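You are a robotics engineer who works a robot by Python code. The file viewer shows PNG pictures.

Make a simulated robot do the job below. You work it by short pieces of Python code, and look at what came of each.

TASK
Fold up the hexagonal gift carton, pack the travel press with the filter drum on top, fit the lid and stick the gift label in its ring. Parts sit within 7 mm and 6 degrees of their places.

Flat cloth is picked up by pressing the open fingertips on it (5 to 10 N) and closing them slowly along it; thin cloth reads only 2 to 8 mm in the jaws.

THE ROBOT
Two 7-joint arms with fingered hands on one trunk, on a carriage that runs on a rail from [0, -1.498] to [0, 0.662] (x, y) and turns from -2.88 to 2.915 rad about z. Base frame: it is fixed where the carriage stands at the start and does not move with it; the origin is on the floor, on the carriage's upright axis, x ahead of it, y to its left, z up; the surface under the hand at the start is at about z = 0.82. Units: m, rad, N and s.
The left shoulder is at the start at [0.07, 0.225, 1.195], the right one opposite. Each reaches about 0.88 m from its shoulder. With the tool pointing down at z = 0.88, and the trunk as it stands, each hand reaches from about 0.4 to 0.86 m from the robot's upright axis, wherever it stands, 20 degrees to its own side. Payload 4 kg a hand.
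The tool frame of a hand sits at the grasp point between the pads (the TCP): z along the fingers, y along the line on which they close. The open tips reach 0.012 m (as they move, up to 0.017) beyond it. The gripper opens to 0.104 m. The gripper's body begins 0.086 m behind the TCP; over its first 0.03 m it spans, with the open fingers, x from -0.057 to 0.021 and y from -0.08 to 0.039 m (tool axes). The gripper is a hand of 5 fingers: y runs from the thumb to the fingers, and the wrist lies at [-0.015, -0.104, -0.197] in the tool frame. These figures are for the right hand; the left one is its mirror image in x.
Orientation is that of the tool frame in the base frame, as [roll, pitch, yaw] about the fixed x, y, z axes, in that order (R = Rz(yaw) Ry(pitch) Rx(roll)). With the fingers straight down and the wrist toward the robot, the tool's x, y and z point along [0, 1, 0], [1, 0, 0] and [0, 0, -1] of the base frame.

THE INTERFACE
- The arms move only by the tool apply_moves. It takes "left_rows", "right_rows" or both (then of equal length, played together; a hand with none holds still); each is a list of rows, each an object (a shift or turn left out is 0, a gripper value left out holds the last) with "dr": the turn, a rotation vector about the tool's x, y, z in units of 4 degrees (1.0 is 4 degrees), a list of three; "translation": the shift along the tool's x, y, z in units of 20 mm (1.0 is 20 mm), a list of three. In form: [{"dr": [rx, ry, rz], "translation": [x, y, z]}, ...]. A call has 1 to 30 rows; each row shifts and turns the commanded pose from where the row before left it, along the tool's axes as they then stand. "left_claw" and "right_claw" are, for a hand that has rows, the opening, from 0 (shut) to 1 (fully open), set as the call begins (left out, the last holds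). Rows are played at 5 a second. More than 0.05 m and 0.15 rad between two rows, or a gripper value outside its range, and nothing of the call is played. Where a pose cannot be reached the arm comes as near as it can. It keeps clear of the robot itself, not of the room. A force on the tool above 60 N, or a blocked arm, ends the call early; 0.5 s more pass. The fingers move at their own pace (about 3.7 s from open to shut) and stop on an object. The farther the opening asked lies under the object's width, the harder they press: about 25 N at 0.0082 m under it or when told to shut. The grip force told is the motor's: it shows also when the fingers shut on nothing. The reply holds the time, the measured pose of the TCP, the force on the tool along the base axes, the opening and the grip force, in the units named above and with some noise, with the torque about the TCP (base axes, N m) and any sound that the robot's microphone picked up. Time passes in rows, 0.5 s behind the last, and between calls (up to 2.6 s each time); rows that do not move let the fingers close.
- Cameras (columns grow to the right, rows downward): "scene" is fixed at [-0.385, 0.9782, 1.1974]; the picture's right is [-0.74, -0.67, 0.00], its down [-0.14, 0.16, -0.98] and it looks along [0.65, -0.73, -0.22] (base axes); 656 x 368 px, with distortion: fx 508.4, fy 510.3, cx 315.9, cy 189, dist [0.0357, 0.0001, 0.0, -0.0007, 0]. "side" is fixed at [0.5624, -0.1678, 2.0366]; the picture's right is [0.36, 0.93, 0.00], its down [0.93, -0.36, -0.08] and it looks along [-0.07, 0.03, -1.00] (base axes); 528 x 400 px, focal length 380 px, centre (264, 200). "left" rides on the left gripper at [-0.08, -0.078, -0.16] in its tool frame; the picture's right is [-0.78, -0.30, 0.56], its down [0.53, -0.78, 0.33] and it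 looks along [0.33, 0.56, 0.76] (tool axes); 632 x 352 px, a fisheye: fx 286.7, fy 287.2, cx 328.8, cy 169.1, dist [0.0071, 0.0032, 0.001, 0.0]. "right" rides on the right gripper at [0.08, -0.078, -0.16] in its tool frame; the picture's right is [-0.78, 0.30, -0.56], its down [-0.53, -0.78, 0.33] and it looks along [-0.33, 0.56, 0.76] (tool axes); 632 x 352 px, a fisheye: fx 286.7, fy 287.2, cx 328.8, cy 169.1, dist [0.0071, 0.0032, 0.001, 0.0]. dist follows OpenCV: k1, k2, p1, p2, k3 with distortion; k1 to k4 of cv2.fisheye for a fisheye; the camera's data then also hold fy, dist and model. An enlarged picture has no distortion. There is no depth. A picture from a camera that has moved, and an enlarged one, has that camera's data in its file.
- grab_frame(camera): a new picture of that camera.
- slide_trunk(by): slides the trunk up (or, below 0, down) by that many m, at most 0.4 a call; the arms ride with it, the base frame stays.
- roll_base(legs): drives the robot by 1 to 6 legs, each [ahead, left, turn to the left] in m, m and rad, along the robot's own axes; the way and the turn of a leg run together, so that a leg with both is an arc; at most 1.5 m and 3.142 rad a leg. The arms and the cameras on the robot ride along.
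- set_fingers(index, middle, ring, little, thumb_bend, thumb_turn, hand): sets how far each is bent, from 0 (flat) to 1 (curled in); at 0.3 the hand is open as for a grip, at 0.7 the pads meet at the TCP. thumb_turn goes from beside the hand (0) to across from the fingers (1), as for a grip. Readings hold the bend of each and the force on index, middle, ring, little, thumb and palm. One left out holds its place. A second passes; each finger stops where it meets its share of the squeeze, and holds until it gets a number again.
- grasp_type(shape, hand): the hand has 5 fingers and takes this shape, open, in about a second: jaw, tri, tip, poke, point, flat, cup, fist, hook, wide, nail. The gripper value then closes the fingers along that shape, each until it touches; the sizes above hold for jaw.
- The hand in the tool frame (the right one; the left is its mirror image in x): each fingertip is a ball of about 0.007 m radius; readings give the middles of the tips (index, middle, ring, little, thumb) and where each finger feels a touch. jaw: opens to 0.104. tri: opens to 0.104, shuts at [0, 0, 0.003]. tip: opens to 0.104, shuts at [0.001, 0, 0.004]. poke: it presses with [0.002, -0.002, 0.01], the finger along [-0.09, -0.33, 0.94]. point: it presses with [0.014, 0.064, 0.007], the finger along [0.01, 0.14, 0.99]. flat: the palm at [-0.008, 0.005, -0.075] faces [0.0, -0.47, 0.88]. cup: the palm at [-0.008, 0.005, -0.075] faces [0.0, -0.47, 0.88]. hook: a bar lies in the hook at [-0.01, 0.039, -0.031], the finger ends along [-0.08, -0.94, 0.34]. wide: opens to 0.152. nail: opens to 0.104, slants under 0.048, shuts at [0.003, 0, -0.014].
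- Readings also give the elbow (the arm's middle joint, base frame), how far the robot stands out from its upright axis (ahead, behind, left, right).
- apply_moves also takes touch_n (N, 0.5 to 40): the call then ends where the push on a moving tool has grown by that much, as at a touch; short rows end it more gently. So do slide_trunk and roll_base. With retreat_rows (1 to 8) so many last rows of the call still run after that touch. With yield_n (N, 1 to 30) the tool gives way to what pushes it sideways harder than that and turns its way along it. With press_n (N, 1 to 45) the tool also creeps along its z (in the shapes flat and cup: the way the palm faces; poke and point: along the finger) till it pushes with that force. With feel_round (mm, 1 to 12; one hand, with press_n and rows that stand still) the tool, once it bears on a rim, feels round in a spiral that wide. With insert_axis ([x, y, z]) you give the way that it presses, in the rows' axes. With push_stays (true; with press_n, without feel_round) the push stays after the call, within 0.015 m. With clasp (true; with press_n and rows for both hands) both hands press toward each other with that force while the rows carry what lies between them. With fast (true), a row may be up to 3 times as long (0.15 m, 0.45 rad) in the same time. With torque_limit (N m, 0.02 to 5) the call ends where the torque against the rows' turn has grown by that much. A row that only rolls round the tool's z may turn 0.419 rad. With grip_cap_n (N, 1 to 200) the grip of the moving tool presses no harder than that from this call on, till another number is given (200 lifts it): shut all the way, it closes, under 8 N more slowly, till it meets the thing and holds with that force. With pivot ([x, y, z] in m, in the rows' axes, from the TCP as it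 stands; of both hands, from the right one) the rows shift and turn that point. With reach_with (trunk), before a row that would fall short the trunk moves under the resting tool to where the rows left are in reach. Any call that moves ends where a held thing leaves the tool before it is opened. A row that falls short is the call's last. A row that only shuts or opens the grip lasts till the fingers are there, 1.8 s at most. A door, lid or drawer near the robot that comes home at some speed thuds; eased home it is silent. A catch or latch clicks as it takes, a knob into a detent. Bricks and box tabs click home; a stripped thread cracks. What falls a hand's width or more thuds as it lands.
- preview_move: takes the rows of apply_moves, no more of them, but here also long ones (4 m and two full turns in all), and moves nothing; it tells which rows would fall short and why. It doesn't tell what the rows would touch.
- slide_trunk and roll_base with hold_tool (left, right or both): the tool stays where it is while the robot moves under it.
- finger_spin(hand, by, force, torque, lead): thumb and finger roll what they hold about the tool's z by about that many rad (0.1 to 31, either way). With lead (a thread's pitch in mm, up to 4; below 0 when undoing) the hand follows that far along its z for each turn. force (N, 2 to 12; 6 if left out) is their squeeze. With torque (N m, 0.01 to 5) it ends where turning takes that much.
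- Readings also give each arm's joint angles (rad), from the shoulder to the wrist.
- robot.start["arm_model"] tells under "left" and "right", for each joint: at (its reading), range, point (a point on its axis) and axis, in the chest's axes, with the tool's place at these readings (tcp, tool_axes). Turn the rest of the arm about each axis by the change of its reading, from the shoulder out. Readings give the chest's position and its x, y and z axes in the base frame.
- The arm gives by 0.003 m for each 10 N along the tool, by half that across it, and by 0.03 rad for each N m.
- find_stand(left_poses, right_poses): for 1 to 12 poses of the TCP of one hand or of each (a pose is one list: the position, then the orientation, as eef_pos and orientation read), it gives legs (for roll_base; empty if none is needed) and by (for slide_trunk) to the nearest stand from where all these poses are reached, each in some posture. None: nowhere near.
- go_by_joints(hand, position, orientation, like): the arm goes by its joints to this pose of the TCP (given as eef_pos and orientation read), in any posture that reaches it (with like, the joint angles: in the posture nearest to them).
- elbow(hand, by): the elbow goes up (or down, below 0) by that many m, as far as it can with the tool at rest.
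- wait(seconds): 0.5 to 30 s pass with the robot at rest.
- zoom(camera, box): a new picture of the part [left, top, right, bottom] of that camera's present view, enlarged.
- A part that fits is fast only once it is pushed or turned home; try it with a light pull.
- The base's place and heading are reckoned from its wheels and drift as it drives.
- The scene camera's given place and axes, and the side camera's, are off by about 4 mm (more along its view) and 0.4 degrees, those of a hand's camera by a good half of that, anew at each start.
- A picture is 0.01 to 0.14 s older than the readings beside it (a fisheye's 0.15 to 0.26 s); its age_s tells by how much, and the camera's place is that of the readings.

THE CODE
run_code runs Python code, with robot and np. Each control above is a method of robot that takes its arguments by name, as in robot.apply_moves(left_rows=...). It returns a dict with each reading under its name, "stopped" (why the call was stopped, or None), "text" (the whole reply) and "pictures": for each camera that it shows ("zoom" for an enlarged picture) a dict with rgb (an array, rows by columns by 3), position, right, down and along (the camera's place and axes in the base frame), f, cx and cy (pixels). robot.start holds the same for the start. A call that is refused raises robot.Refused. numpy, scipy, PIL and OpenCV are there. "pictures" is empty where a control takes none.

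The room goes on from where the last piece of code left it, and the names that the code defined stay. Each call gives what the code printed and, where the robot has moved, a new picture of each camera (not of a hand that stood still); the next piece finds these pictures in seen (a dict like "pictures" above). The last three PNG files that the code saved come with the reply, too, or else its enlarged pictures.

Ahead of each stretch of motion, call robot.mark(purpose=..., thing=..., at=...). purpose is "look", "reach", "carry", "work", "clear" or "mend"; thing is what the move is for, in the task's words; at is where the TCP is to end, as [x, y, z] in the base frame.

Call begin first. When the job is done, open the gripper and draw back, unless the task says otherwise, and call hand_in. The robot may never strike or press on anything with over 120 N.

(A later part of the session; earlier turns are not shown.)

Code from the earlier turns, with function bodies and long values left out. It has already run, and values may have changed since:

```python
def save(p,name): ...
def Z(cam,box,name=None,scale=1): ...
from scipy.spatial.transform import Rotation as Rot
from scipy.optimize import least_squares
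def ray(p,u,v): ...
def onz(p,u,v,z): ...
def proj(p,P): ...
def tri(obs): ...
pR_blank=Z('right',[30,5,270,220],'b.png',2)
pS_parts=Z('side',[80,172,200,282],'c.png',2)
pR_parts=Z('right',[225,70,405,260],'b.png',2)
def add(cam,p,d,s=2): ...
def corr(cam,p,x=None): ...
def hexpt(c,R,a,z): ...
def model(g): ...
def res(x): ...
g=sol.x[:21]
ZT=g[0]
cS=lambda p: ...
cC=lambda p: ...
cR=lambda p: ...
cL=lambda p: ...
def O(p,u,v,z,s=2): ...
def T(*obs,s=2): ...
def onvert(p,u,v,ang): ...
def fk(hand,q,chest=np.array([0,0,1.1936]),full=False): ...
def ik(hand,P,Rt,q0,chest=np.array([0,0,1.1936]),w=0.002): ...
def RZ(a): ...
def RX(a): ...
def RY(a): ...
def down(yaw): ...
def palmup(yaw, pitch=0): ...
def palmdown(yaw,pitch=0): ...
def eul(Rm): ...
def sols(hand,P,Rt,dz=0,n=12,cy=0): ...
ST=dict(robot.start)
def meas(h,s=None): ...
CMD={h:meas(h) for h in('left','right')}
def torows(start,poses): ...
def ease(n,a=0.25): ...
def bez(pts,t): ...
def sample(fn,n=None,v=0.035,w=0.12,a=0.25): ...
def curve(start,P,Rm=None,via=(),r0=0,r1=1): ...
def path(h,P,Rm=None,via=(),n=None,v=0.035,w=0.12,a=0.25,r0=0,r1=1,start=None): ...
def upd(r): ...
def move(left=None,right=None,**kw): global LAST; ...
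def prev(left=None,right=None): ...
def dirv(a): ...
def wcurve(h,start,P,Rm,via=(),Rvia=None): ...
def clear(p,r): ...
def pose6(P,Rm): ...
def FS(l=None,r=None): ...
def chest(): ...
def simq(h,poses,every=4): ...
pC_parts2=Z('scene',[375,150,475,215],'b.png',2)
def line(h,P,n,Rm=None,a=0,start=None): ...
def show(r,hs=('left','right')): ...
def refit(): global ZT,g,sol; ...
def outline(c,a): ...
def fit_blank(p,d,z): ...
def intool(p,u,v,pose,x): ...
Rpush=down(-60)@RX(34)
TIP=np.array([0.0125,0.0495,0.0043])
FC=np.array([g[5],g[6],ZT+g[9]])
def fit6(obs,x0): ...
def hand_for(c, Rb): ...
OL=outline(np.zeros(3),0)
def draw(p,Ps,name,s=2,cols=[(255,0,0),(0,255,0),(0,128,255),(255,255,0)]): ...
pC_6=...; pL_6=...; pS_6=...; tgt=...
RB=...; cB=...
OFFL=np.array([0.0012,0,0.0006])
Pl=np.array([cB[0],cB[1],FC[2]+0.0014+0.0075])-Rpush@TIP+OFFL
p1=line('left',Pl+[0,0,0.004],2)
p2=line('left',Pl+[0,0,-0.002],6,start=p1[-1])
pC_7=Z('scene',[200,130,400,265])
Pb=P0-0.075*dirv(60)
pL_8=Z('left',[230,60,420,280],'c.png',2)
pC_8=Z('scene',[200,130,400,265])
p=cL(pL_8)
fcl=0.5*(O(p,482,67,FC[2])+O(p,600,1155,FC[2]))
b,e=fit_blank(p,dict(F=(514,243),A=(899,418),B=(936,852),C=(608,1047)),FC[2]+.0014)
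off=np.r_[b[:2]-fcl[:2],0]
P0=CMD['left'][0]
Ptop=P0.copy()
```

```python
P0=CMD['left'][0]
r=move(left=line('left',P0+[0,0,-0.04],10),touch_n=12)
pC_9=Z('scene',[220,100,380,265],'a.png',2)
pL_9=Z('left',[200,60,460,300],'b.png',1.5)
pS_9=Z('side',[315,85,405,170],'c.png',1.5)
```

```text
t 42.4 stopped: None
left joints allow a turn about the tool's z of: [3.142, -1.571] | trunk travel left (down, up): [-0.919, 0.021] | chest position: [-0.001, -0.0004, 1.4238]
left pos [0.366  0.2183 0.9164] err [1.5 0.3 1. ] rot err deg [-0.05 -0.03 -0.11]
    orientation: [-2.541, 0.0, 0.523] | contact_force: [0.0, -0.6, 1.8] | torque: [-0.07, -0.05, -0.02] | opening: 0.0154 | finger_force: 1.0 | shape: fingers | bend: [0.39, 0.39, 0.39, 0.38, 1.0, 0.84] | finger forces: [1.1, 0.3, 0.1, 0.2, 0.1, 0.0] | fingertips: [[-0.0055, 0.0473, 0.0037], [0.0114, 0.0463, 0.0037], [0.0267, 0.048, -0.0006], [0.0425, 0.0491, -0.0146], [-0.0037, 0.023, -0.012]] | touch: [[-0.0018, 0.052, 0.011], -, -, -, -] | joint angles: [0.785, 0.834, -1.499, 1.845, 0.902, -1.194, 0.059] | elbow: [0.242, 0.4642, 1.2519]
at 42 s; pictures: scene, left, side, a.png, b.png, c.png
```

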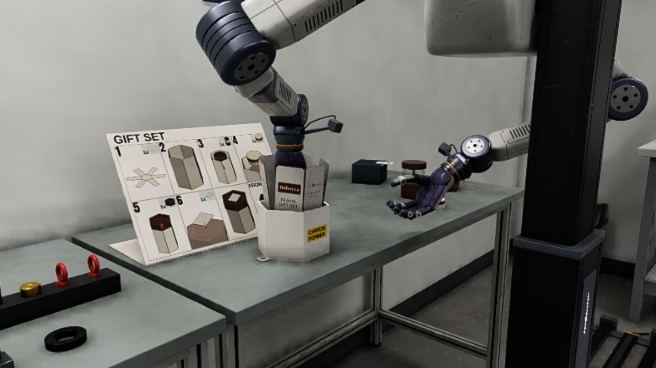

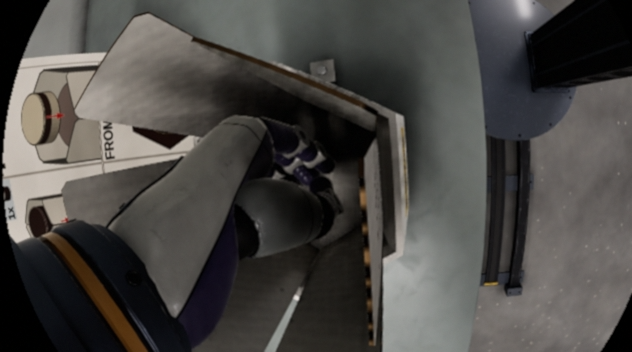

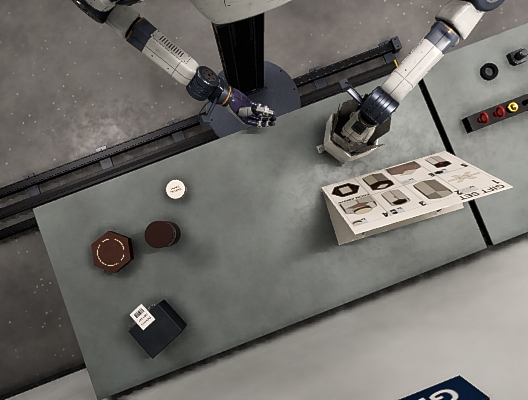

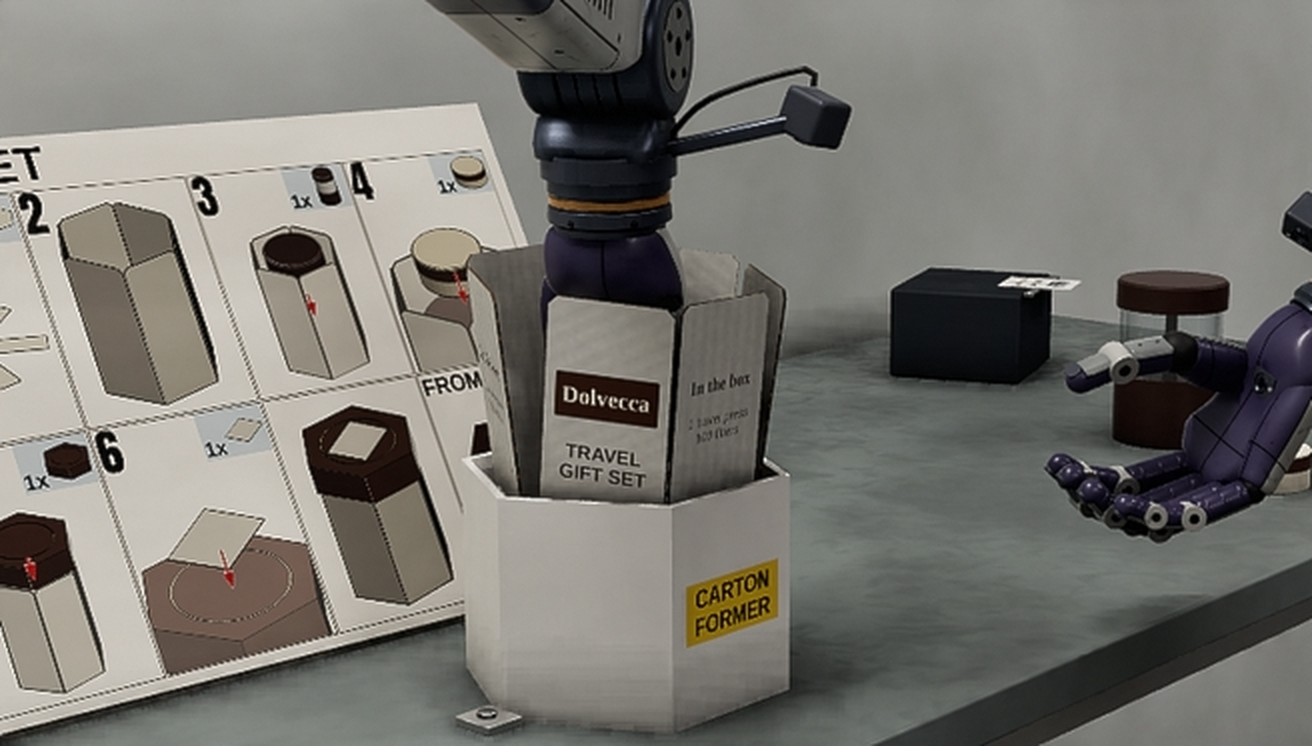

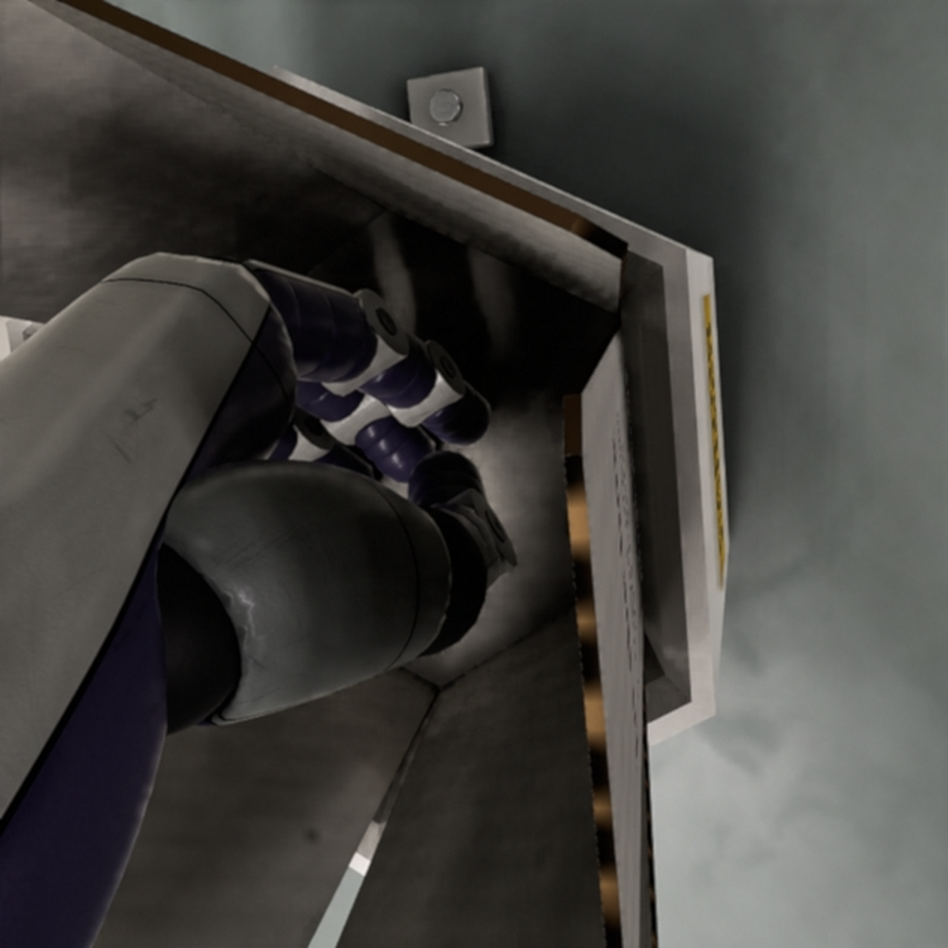

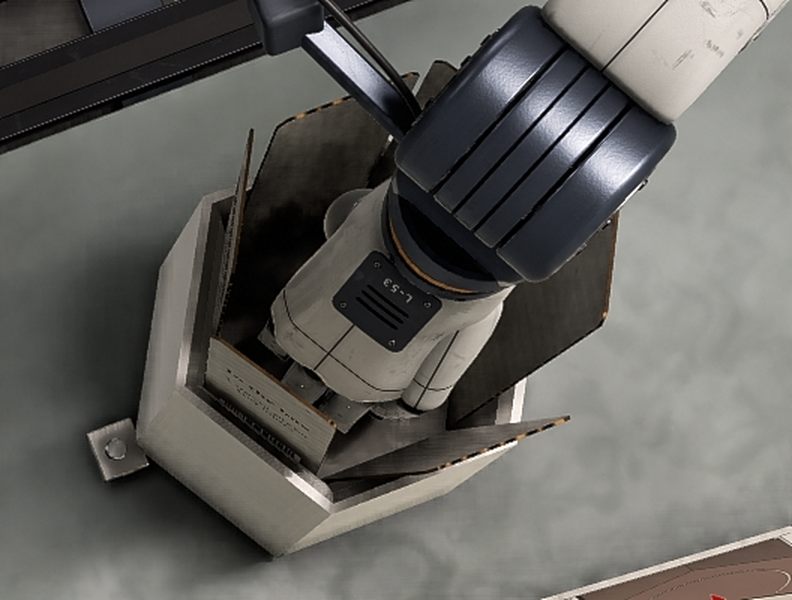

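```python
P0=CMD['left'][0]
p1=line('left',P0+[-0.001,0,-0.05],10);p2=line('left',P0+[-0.001,0,-0.064],7,start=p1[-1])
r=move(left=p1+p2,touch_n=10)
print('depth',Ptop[2]-meas('left')[0][2])
pC_9=Z('scene',[220,120,380,265],'a.png',2)
pL_9=Z('left',[200,60,460,300],'b.png',1.5)
pS_9=Z('side',[315,85,405,170],'c.png',1.5)
```

```text
t 46.4 stopped: stopped in row 17 (left hand): the force on the tool changed by as much as was asked; the commanded pose now lies on the row's line, as far along as the tool got
left joints allow a turn about the tool's z of: [2.793, -2.443] | trunk travel left (down, up): [-0.919, 0.021] | chest position: [-0.0014, -0.0005, 1.4237]
left pos [0.3645 0.2174 0.8587] err [0. 0. 0.] rot err deg [0. 0. 0.]
    orientation: [-2.555, 0.003, 0.525] | contact_force: [-0.1, -0.3, 2.0] | torque: [-0.09, -0.03, -0.02] | opening: 0.0143 | finger_force: 2.1 | shape: fingers | bend: [0.4, 0.39, 0.39, 0.38, 1.0, 0.84] | finger forces: [2.8, 0.4, 0.1, 0.0, 0.0, 0.0] | fingertips: [[-0.0053, 0.046, 0.0048], [0.0112, 0.0482, 0.0023], [0.0267, 0.048, -0.0006], [0.0425, 0.0491, -0.0146], [-0.0037, 0.023, -0.012]] | touch: [[-0.0106, 0.0499, 0.0114], [0.0073, 0.0487, 0.012], -, -, -] | joint angles: [0.709, 0.768, -1.515, 1.682, 0.848, -1.07, 0.019] | elbow: [0.2376, 0.4488, 1.2268]
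depth 0.11070000000000002
at 46 s; pictures: scene, left, side, a.png, b.png, c.png
```

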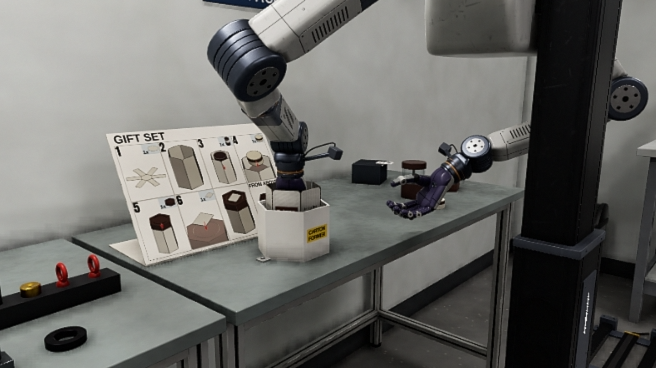

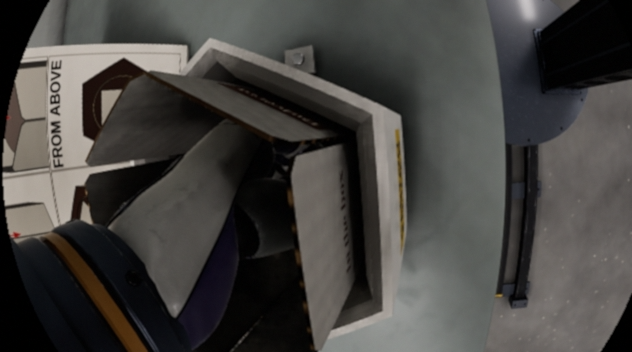

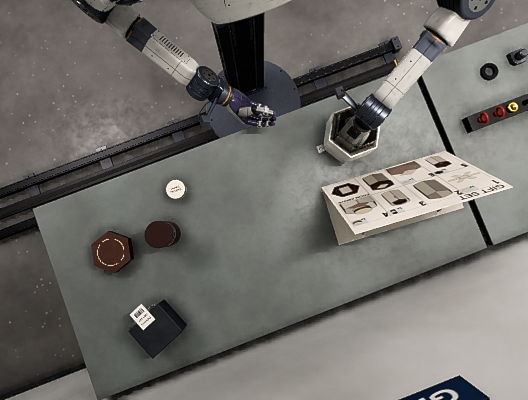

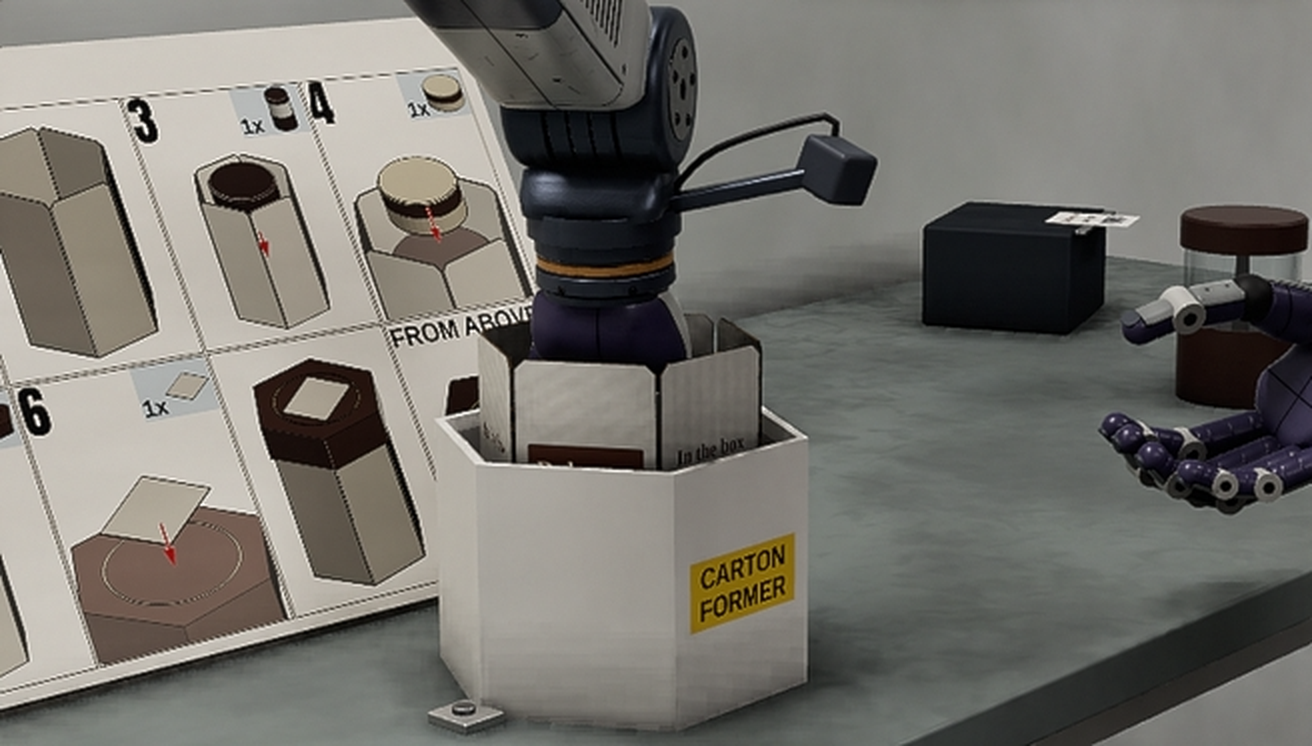

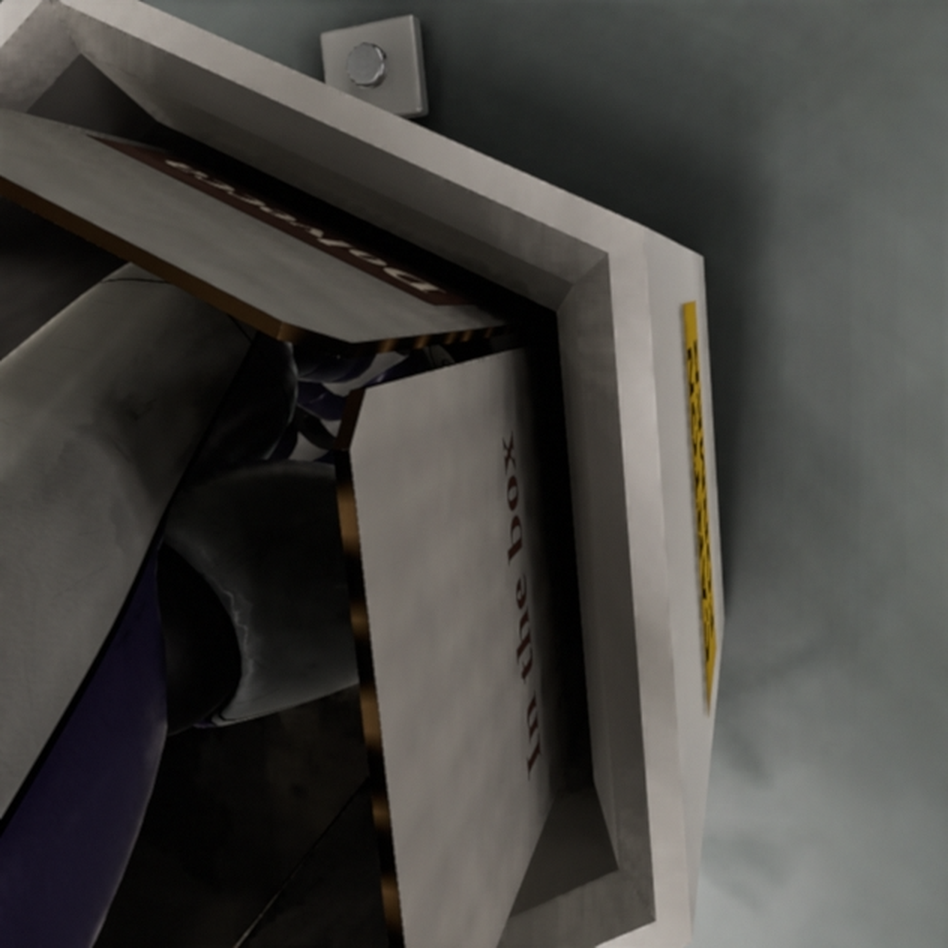

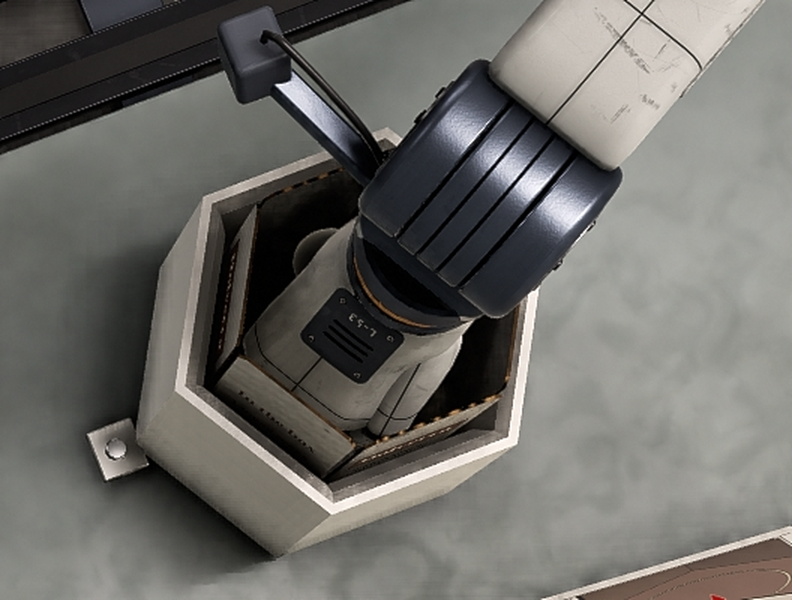

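```python
def circ(c,r,z,n=24): return np.array([[c[0]+r*np.cos(a),c[1]+r*np.sin(a),z] for a in np.linspace(0,2*np.pi,n,endpoint=False)])
PR=T((cS(pS_parts),660,454),(cC(pC_parts2),532,136),(cR(pR_parts),514,548));print(PR);PR=PR[0]
DR=T((cS(pS_parts),788,125),(cC(pC_parts2),766,561),(cR(pR_blank),862,1186))[0];print(DR)
def width(p,a,b,X):
    o,d1=ray(p,a[0]/2,a[1]/2);o,d2=ray(p,b[0]/2,b[1]/2);return np.linalg.norm(d1-d2)*np.linalg.norm(X-o)
print('press dia',width(cC(pC_parts2),(388,175),(673,175),PR),width(cS(pS_parts),(660,353),(660,555),PR),'drum',width(cC(pC_parts2),(649,580),(884,580),DR))
Pabove=np.array([PR[0],PR[1],PR[2]+0.05])
P0=CMD['right'][0]
pr=sample(wcurve('right',CMD['right'],Pabove,down(30),via=[[0.2,-0.25,1.12],[0.33,-0.42,1.22]]),n=26,a=0.2)
print([p.round(2).tolist() for p,_ in pr[::3]],min(clear(*p) for p in pr))
simq('right',pr,5)
P0=CMD['left'][0]
Ppark=np.array([0.34,0.47,1.06])
fa=curve((P0,Rpush),P0+[0,0,0.16]);fb=curve((P0+[0,0,0.16],Rpush),Ppark,via=[P0+[0,0,0.23]])
pl=[fa(t) for t in np.cumsum([.3,.6,.9,1,1,1,1,1,1,1.1,1.1])/10]+[fb(t) for t in np.cumsum(w_:=np.array([1,1.1,1.2,1.2,1.2,1.2,1.1,1,1,.9,.8,.6,.45,.3,.12]))/w_.sum()]
prev(left=pl,right=pr)
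print(robot.preview_move(right_rows=torows(CMD['right'],pr[1::2]+[(Pabove-[0,0,.06],down(30)),(Pabove+[0,0,.1],down(30)),(FC+[0,0,.18],down(30)),(FC+[0,0,.0],down(30)),(FC+[0,0,.1],down(30)),(DR+[0,0,.1],down(30)),(DR,down(30))]))['text'])
```

```text
Traceback (most recent call last):
  File "code40", line 16
SyntaxError: assignment expression cannot be used in a comprehension iterable expression
at 46 s; pictures: none, as the robot has not moved
```

```python
def circ(c,r,z,n=24): return np.array([[c[0]+r*np.cos(a),c[1]+r*np.sin(a),z] for a in np.linspace(0,2*np.pi,n,endpoint=False)])
PR=T((cS(pS_parts),660,454),(cC(pC_parts2),532,136),(cR(pR_parts),514,548));print(PR);PR=PR[0]
DR=T((cS(pS_parts),788,125),(cC(pC_parts2),766,561),(cR(pR_blank),862,1186))[0];print(DR)
def width(p,a,b,X):
    o,d1=ray(p,a[0]/2,a[1]/2);o,d2=ray(p,b[0]/2,b[1]/2);return np.linalg.norm(d1-d2)*np.linalg.norm(X-o)
print('press dia',width(cC(pC_parts2),(388,175),(673,175),PR),width(cS(pS_parts),(660,353),(660,555),PR),'drum',width(cC(pC_parts2),(649,580),(884,580),DR))
def chain(*fns):
    n=len(fns)
    def fn(t):
        i=min(int(t*n),n-1);return fns[i](t*n-i)
    return fn
Pabove=np.array([PR[0],PR[1],PR[2]+0.05])
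pr=sample(wcurve('right',CMD['right'],Pabove,down(30),via=[[0.2,-0.25,1.12],[0.33,-0.42,1.22]]),n=26,a=0.2)
print([p.round(2).tolist() for p,_ in pr[::3]],min(clear(*p) for p in pr))
simq('right',pr,5)
P0=CMD['left'][0]
Ppark=np.array([0.34,0.47,1.06])
pl=sample(chain(curve(CMD['left'],P0+[0,0,0.16]),curve((P0+[0,0,0.16],CMD['left'][1]),Ppark,via=[P0+[0,0,0.22]])),n=26,a=0.25)
prev(left=pl,right=pr)
print(robot.preview_move(right_rows=torows(CMD['right'],pr[1::2]+[(Pabove-[0,0,.06],down(30)),(Pabove+[0,0,.1],down(30)),(FC+[0,0,.18],down(30)),(FC+[0,0,.0],down(30)),(FC+[0,0,.1],down(30)),(DR+[0,0,.1],down(30)),(DR,down(30))]))['text'])
```

```text
(array([ 0.4757, -0.4574,  0.9377]), [0.0008744397926755618, 0.00017983006290031177, 0.0009652091251389794])
[ 0.3536 -0.3811  0.8459]
press dia 0.07970308544838522 0.08016509966388119 drum 0.06063303671553298
[[0.27, -0.03, 0.93], [0.28, -0.04, 0.95], [0.28, -0.07, 0.97], [0.3, -0.12, 0.99], [0.33, -0.19, 1.0], [0.37, -0.27, 1.0], [0.41, -0.35, 1.0], [0.45, -0.42, 0.99], [0.47, -0.46, 0.99]] 0.036042767093299344
0 [ 0.273 -0.028  0.934] [-0.63  0.38 -0.46  1.94  0.81 -0.37  1.98] 0.0 [[-0.104, -0.344, 1.155], [0.141, -0.183, 1.026]]
5 [ 0.281 -0.058  0.964] [-0.57  0.58 -0.45  2.08  0.72 -0.5   1.87] 0.0 [[-0.072, -0.403, 1.169], [0.175, -0.223, 1.071]]
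10 [ 0.311 -0.146  0.992] [-0.37  1.01 -0.48  2.17  0.85 -0.54  1.56] 0.0 [[0.017, -0.509, 1.242], [0.238, -0.303, 1.133]]
15 [ 0.365 -0.269  1.003] [-0.13  1.33 -0.56  2.03  1.26 -0.48  0.81] 0.0 [[0.074, -0.553, 1.332], [0.306, -0.395, 1.178]]
20 [ 0.438 -0.4    0.997] [ 0.02  1.32 -0.51  1.73  1.57 -0.58 -0.18] 0.0 [[0.088, -0.553, 1.331], [0.368, -0.485, 1.192]]
25 [ 0.476 -0.457  0.988] [ 0.09  1.24 -0.48  1.55  1.62 -0.63 -0.64] 0.0 [[0.097, -0.544, 1.307], [0.393, -0.523, 1.185]]
left_rows 26 max step 0.02211923551529412 0.0
right_rows 26 max step 0.03038718008687013 0.12877500800410355
every row is in reach
left fingertips at the last pose, as now bent (base frame): [[0.354, 0.434, 1.032], [0.369, 0.441, 1.032], [0.384, 0.447, 1.034], [0.403, 0.447, 1.046], [0.35, 0.445, 1.059]]
right fingertips at the last pose, as now bent (base frame): [[0.495, -0.438, 0.985], [0.503, -0.452, 0.985], [0.512, -0.466, 0.989], [0.521, -0.477, 1.001], [0.453, -0.468, 0.986]]
right hand would fall short: row 16, 17, 18, 19 (row 16: the arm would meet the other arm; short by 0.04 m and 0.0 rad; another posture of the arm reaches the last pose; with reach_with the robot looks for a place from which the rows are in reach)
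right fingertips at the last pose, as now bent (base frame): [[0.372, -0.363, 0.843], [0.38, -0.377, 0.843], [0.39, -0.391, 0.847], [0.398, -0.402, 0.859], [0.331, -0.393, 0.844]]
at 46 s; pictures: scene, side
```

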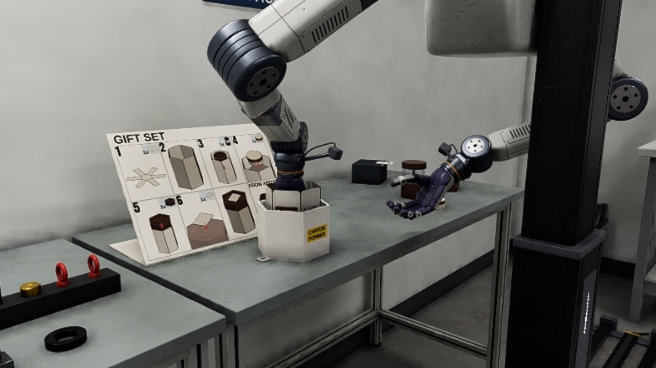

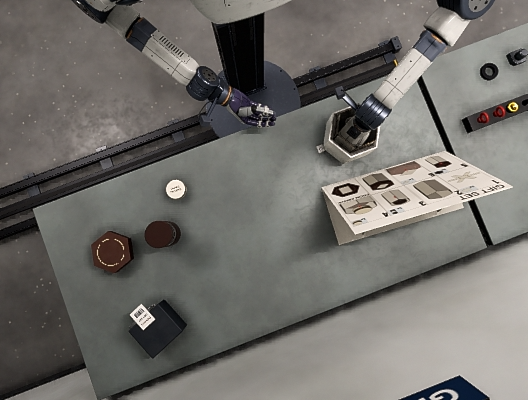

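```python
robot.mark(purpose='reach',thing='travel press',at=(PR-[0,0,0.006]).tolist())
r=upd(robot.grasp_type(shape='tip',hand='right'));show(r,['right'])
r=move(left=pl,right=pr,right_claw=0.92)
pC_10=Z('scene',[365,90,465,200],'a.png',2)
pS_10=Z('side',[320,95,395,165],'b.png',2)
pR_10=Z('right',[220,110,460,345],'c.png',2)
```

```text
t 47.3 stopped: None
trunk travel left (down, up): [-0.919, 0.021] | chest position: [-0.0012, -0.0005, 1.4238]
right pos [ 0.2715 -0.026   0.9332] err [-1.9  1.5  0.3] rot err deg [-0.16 -0.14  0.25]
    orientation: [-1.528, -0.179, -0.551] | contact_force: [0.0, 0.1, 0.5] | torque: [-0.05, 0.01, -0.02] | opening: 0.0917 | finger_force: 0.0 | shape: tip | bend: [0.32, 0.91, 0.92, 0.93, 0.34, 0.97] | finger forces: [0.0, 0.1, 0.0, 0.0, 0.1, 0.1] | fingertips: [[0.0016, 0.0577, 0.0022], [-0.0094, -0.0031, -0.0447], [-0.0251, -0.0068, -0.0501], [-0.0364, -0.0083, -0.0565], [0.0002, -0.0585, 0.0015]] | joint angles: [-0.634, 0.382, -0.463, 1.934, 0.812, -0.358, 1.976] | elbow: [-0.104, -0.3402, 1.1592]
t 53.0 stopped: None
left joints allow a turn about the tool's z of: [2.967, -2.094] | right joints allow a turn about the tool's z of: [0.175, -2.618] | trunk travel left (down, up): [-0.919, 0.021] | chest position: [0.0009, -0.0004, 1.424]
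left pos [0.3414 0.469  1.0622] err [ 1.4 -1.   2.2] rot err deg [ 0.74  0.43 -0.06]
    orientation: [-2.54, 0.003, 0.524] | contact_force: [0.6, 0.0, 0.6] | torque: [0.0, -0.01, -0.01] | opening: 0.0155 | finger_force: 0.1 | shape: fingers | bend: [0.39, 0.39, 0.39, 0.38, 1.0, 0.84] | finger forces: [0.0, 0.0, 0.1, 0.1, 0.0, 0.0] | fingertips: [[-0.0067, 0.047, 0.0042], [0.0112, 0.0482, 0.0023], [0.0267, 0.048, -0.0006], [0.0425, 0.0491, -0.0146], [-0.0037, 0.023, -0.012]] | joint angles: [0.853, 1.548, -1.293, 1.96, 1.41, -1.136, -0.611] | elbow: [0.0941, 0.5628, 1.4124]
right pos [ 0.4775 -0.4554  0.9895] err [1.8 2.  1.8] rot err deg [-0.22 -0.09 -0.02]
    orientation: [-3.141, 0.004, 2.094] | contact_force: [-0.4, 0.2, -0.1] | torque: [-0.02, 0.0, 0.01] | opening: 0.0917 | finger_force: 0.0 | shape: tip | bend: [0.33, 0.93, 0.95, 0.96, 0.34, 0.97] | finger forces: [0.1, 0.0, 0.0, 0.0, 0.0, 0.1] | fingertips: [[0.0011, 0.0555, 0.0026], [-0.0089, -0.0045, -0.0462], [-0.0251, -0.0067, -0.055], [-0.0366, -0.0074, -0.0623], [0.001, -0.0562, 0.0027]] | joint angles: [0.119, 1.262, -0.532, 1.559, 1.632, -0.604, -0.627] | elbow: [0.1021, -0.545, 1.3158]
at 53 s; pictures: scene, right, left, side, a.png, b.png, c.png
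```

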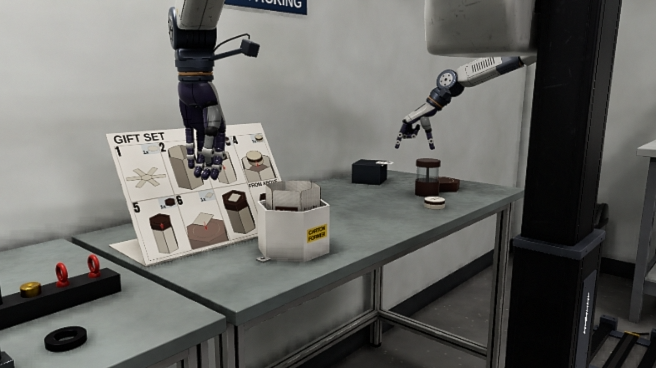

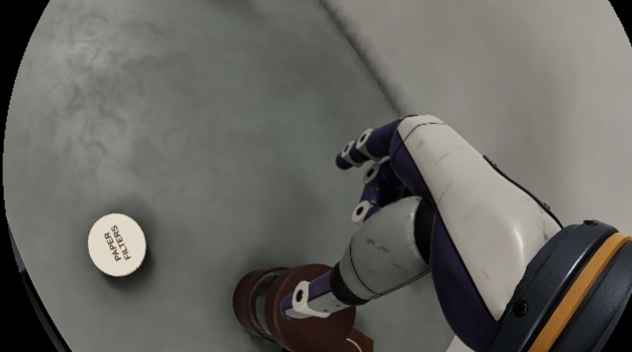

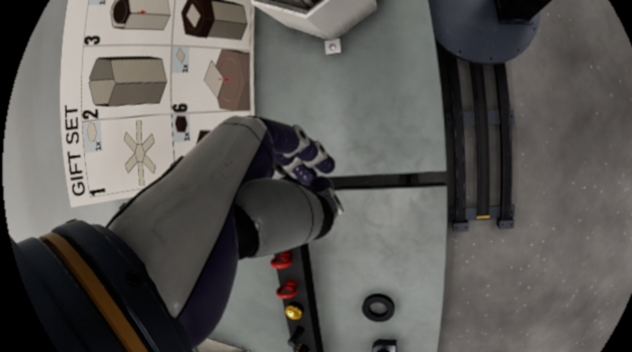

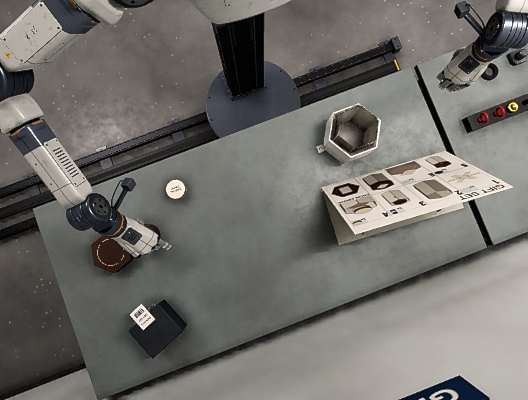

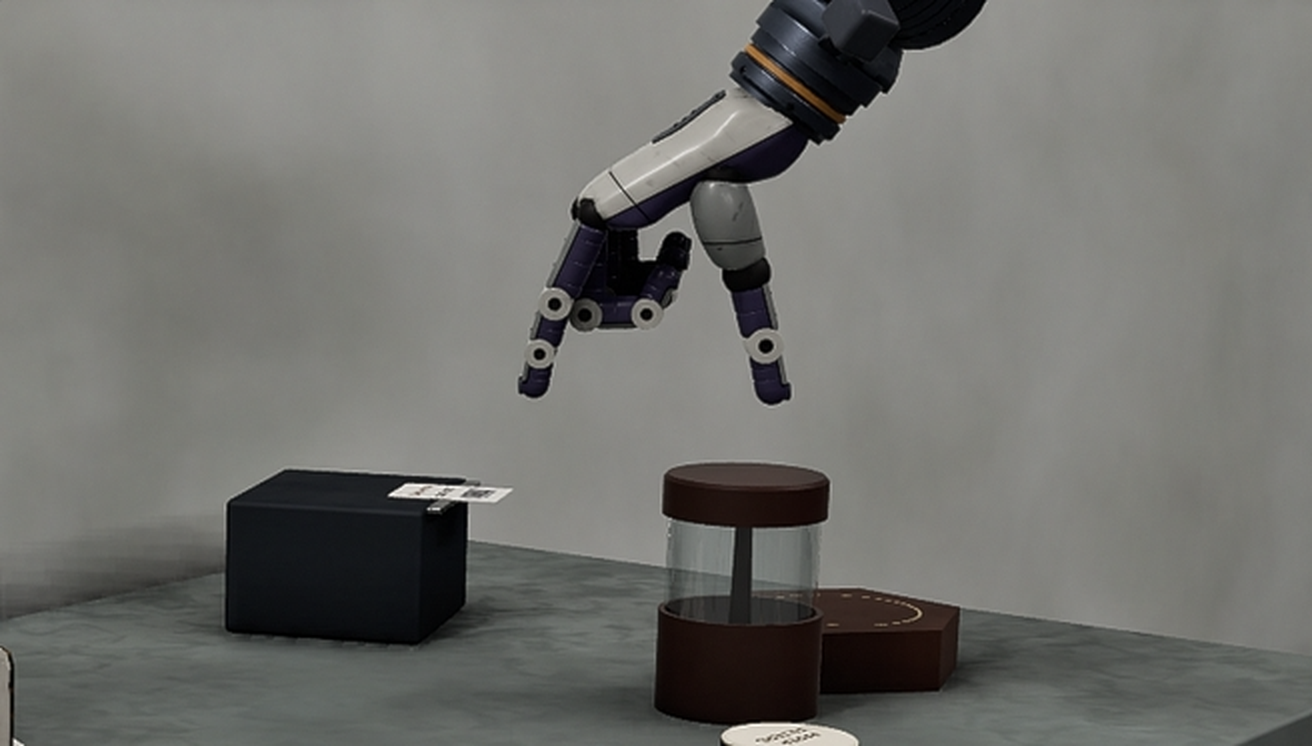

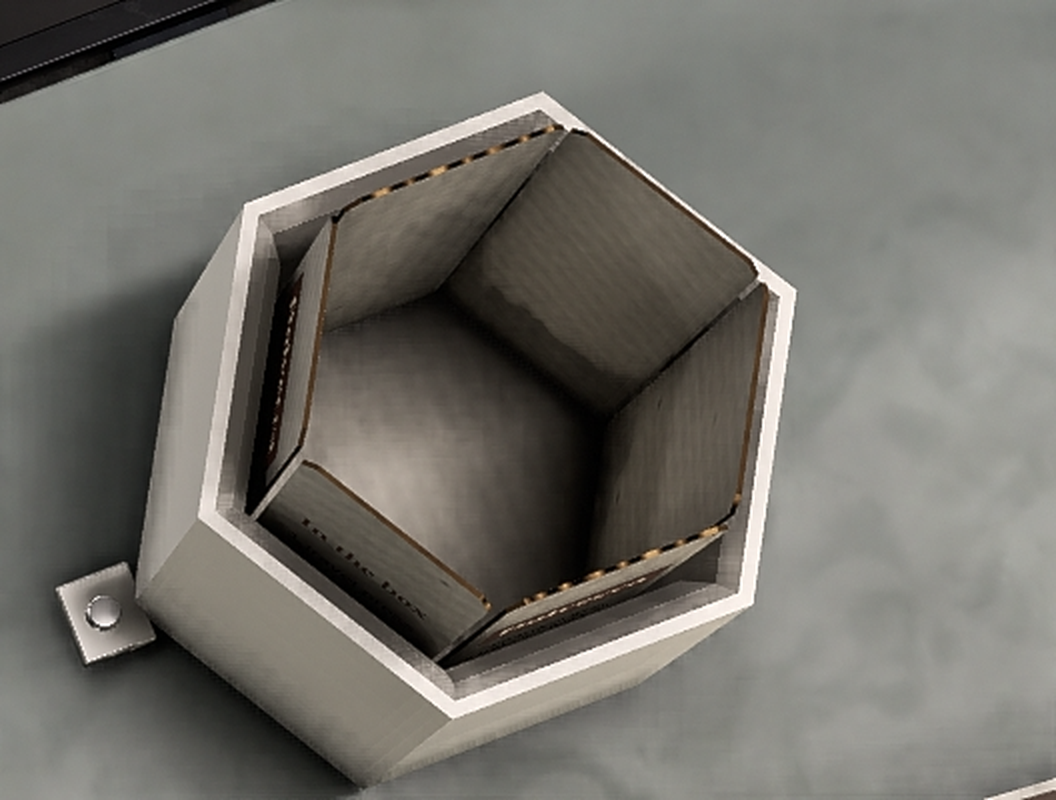

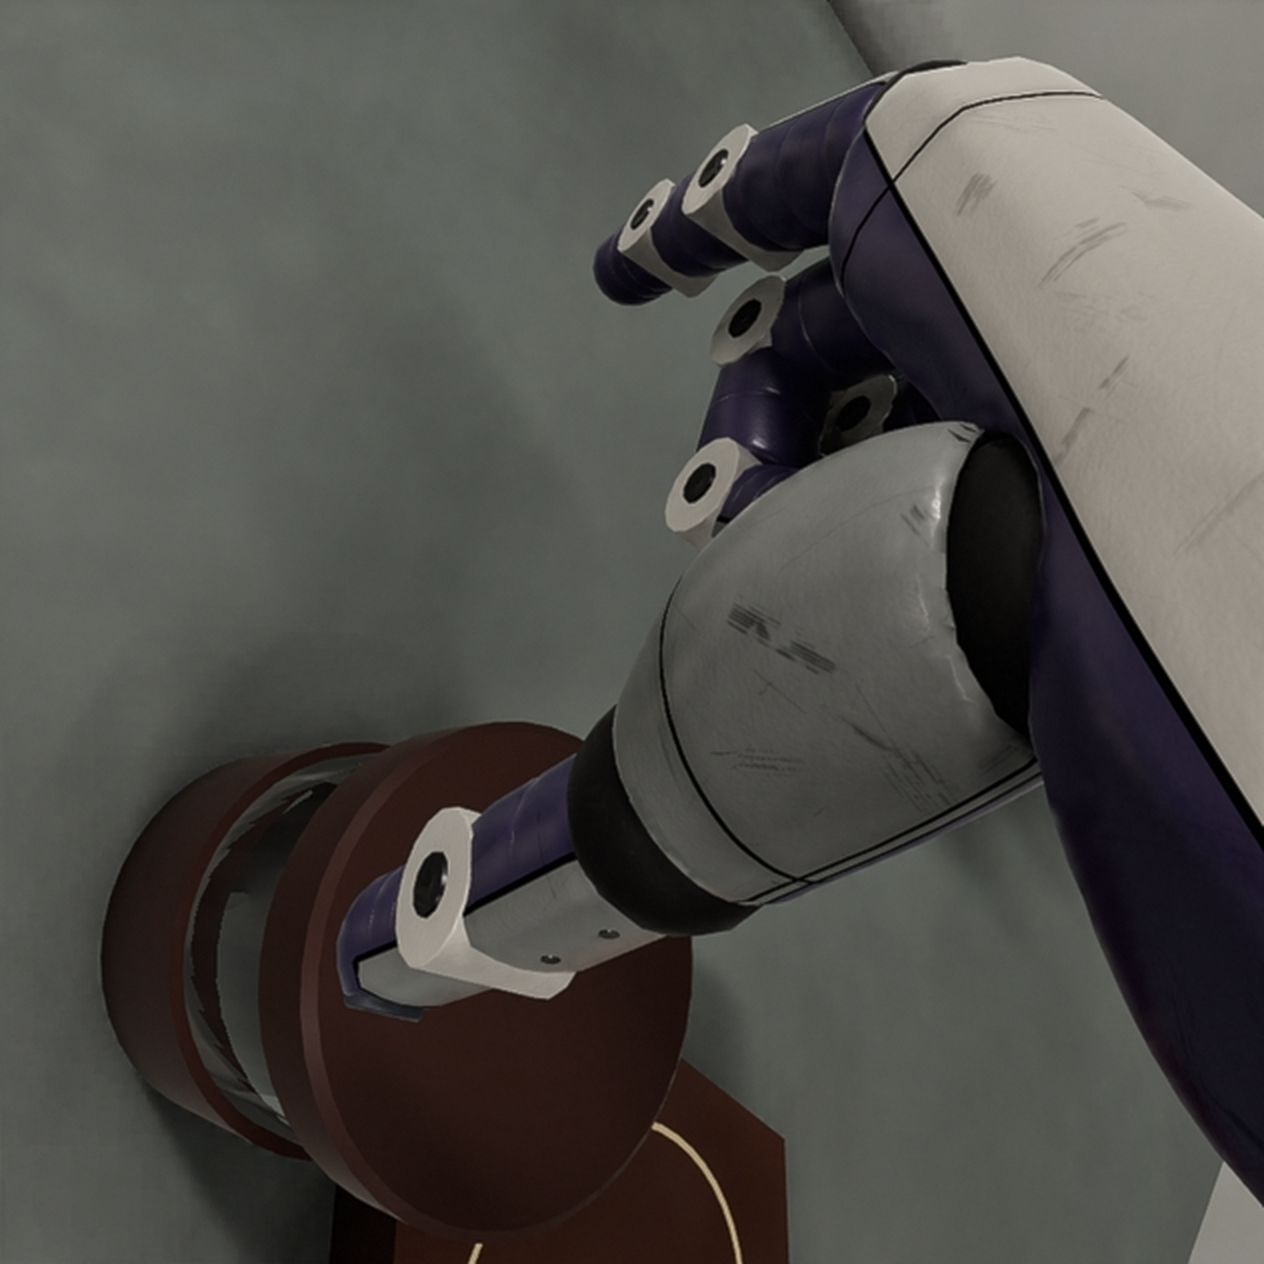

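```python
def fitcirc(obs,z,r0,x0):
    X=np.array([O(p,*uv,z) for p,uvs in obs for uv in uvs])
    s=least_squares(lambda x:np.linalg.norm(X[:,:2]-x[:2],axis=1)-(r0 or x[2]),[x0[0],x0[1],r0 or 0.04]);return s.x,np.abs(s.fun).max()
top=[(500,722),(560,729),(691,960),(680,1060),(640,1145),(570,1212),(500,1231)]
print(fitcirc([(cR(pR_10),top)],PR[2]-0.001,0.039,PR))
ch_=[(303,985),(315,890),(355,800),(420,745),(315,1080),(360,1165),(420,1217)]
print(fitcirc([(cR(pR_10),ch_)],PR[2]-0.002,0.04,PR),fitcirc([(cR(pR_10),ch_+top)],PR[2]-0.001,None,PR))
c=fitcirc([(cR(pR_10),ch_+top)],PR[2]-0.001,None,PR)[0]
PR2=np.array([c[0],c[1],PR[2]])
o,d=ray(cC(pC_10),747.5/2,476/2);X=o+d*((PR2-o)@d);print('scene ray',X,X-PR2,'shift',PR2-PR)
P_=model(g);lidp=np.array([P_[k] for k in P_ if k[0]=='K'])
draw(cC(Z('scene',[395,135,475,205])),[circ(PR2,.04,PR[2]-.002),circ(PR2,.04,ZT),lidp],'a.png')
draw(cS(Z('side',[80,190,200,282])),[circ(PR2,.04,PR[2]-.002),circ(PR2,.04,ZT),lidp],'b.png')
draw(cR(pR_10),[circ(PR2,.04,PR[2]-.002),circ(PR2,.04,ZT),lidp],'c.png')
Pm,Rm=meas('right');print('tips in scene',proj(cC(pC_10),Pm+np.array(ST['right_fingertips'])[[0,4]]@Rm.T)*2)
print(LAST['text'][-600:])
```

```text
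(array([ 0.4621, -0.5216,  0.039 ]), np.float64(0.0010920911625159416))
(array([ 0.4614, -0.5197,  0.04  ]), np.float64(0.0007213914500813629)) (array([ 0.4611, -0.5203,  0.0403]), np.float64(0.0013033839981012318))
scene ray [ 0.4595 -0.5211  0.9374] [-0.0016 -0.0008 -0.0004] shift [-0.0146 -0.0628  0.    ]
tips in scene [[531.8131 383.0257]
 [769.4587 388.9941]]
 0.0026], [-0.0089, -0.0045, -0.0462], [-0.0251, -0.0067, -0.055], [-0.0366, -0.0074, -0.0623], [0.001, -0.0562, 0.0027]]
right_joint angles: [0.119, 1.262, -0.532, 1.559, 1.632, -0.604, -0.627]
right_elbow: [0.1021, -0.545, 1.3158]
left joints allow a turn about the tool's z of: [2.967, -2.094]
right joints allow a turn about the tool's z of: [0.175, -2.618]
trunk travel left (down, up): [-0.919, 0.021]
robot x, y, heading: [-0.002, -0.0006, -0.001]
stands out: [0.534, 0.228, 0.882, 1.718]
chest position: [0.0009, -0.0004, 1.424]
chest axes: [[1.0, 0.0, 0.0], [0.0, 1.0, 0.0], [0.0, 0.0, 1.0]]
at 53 s; pictures: a.png, b.png, c.png
```

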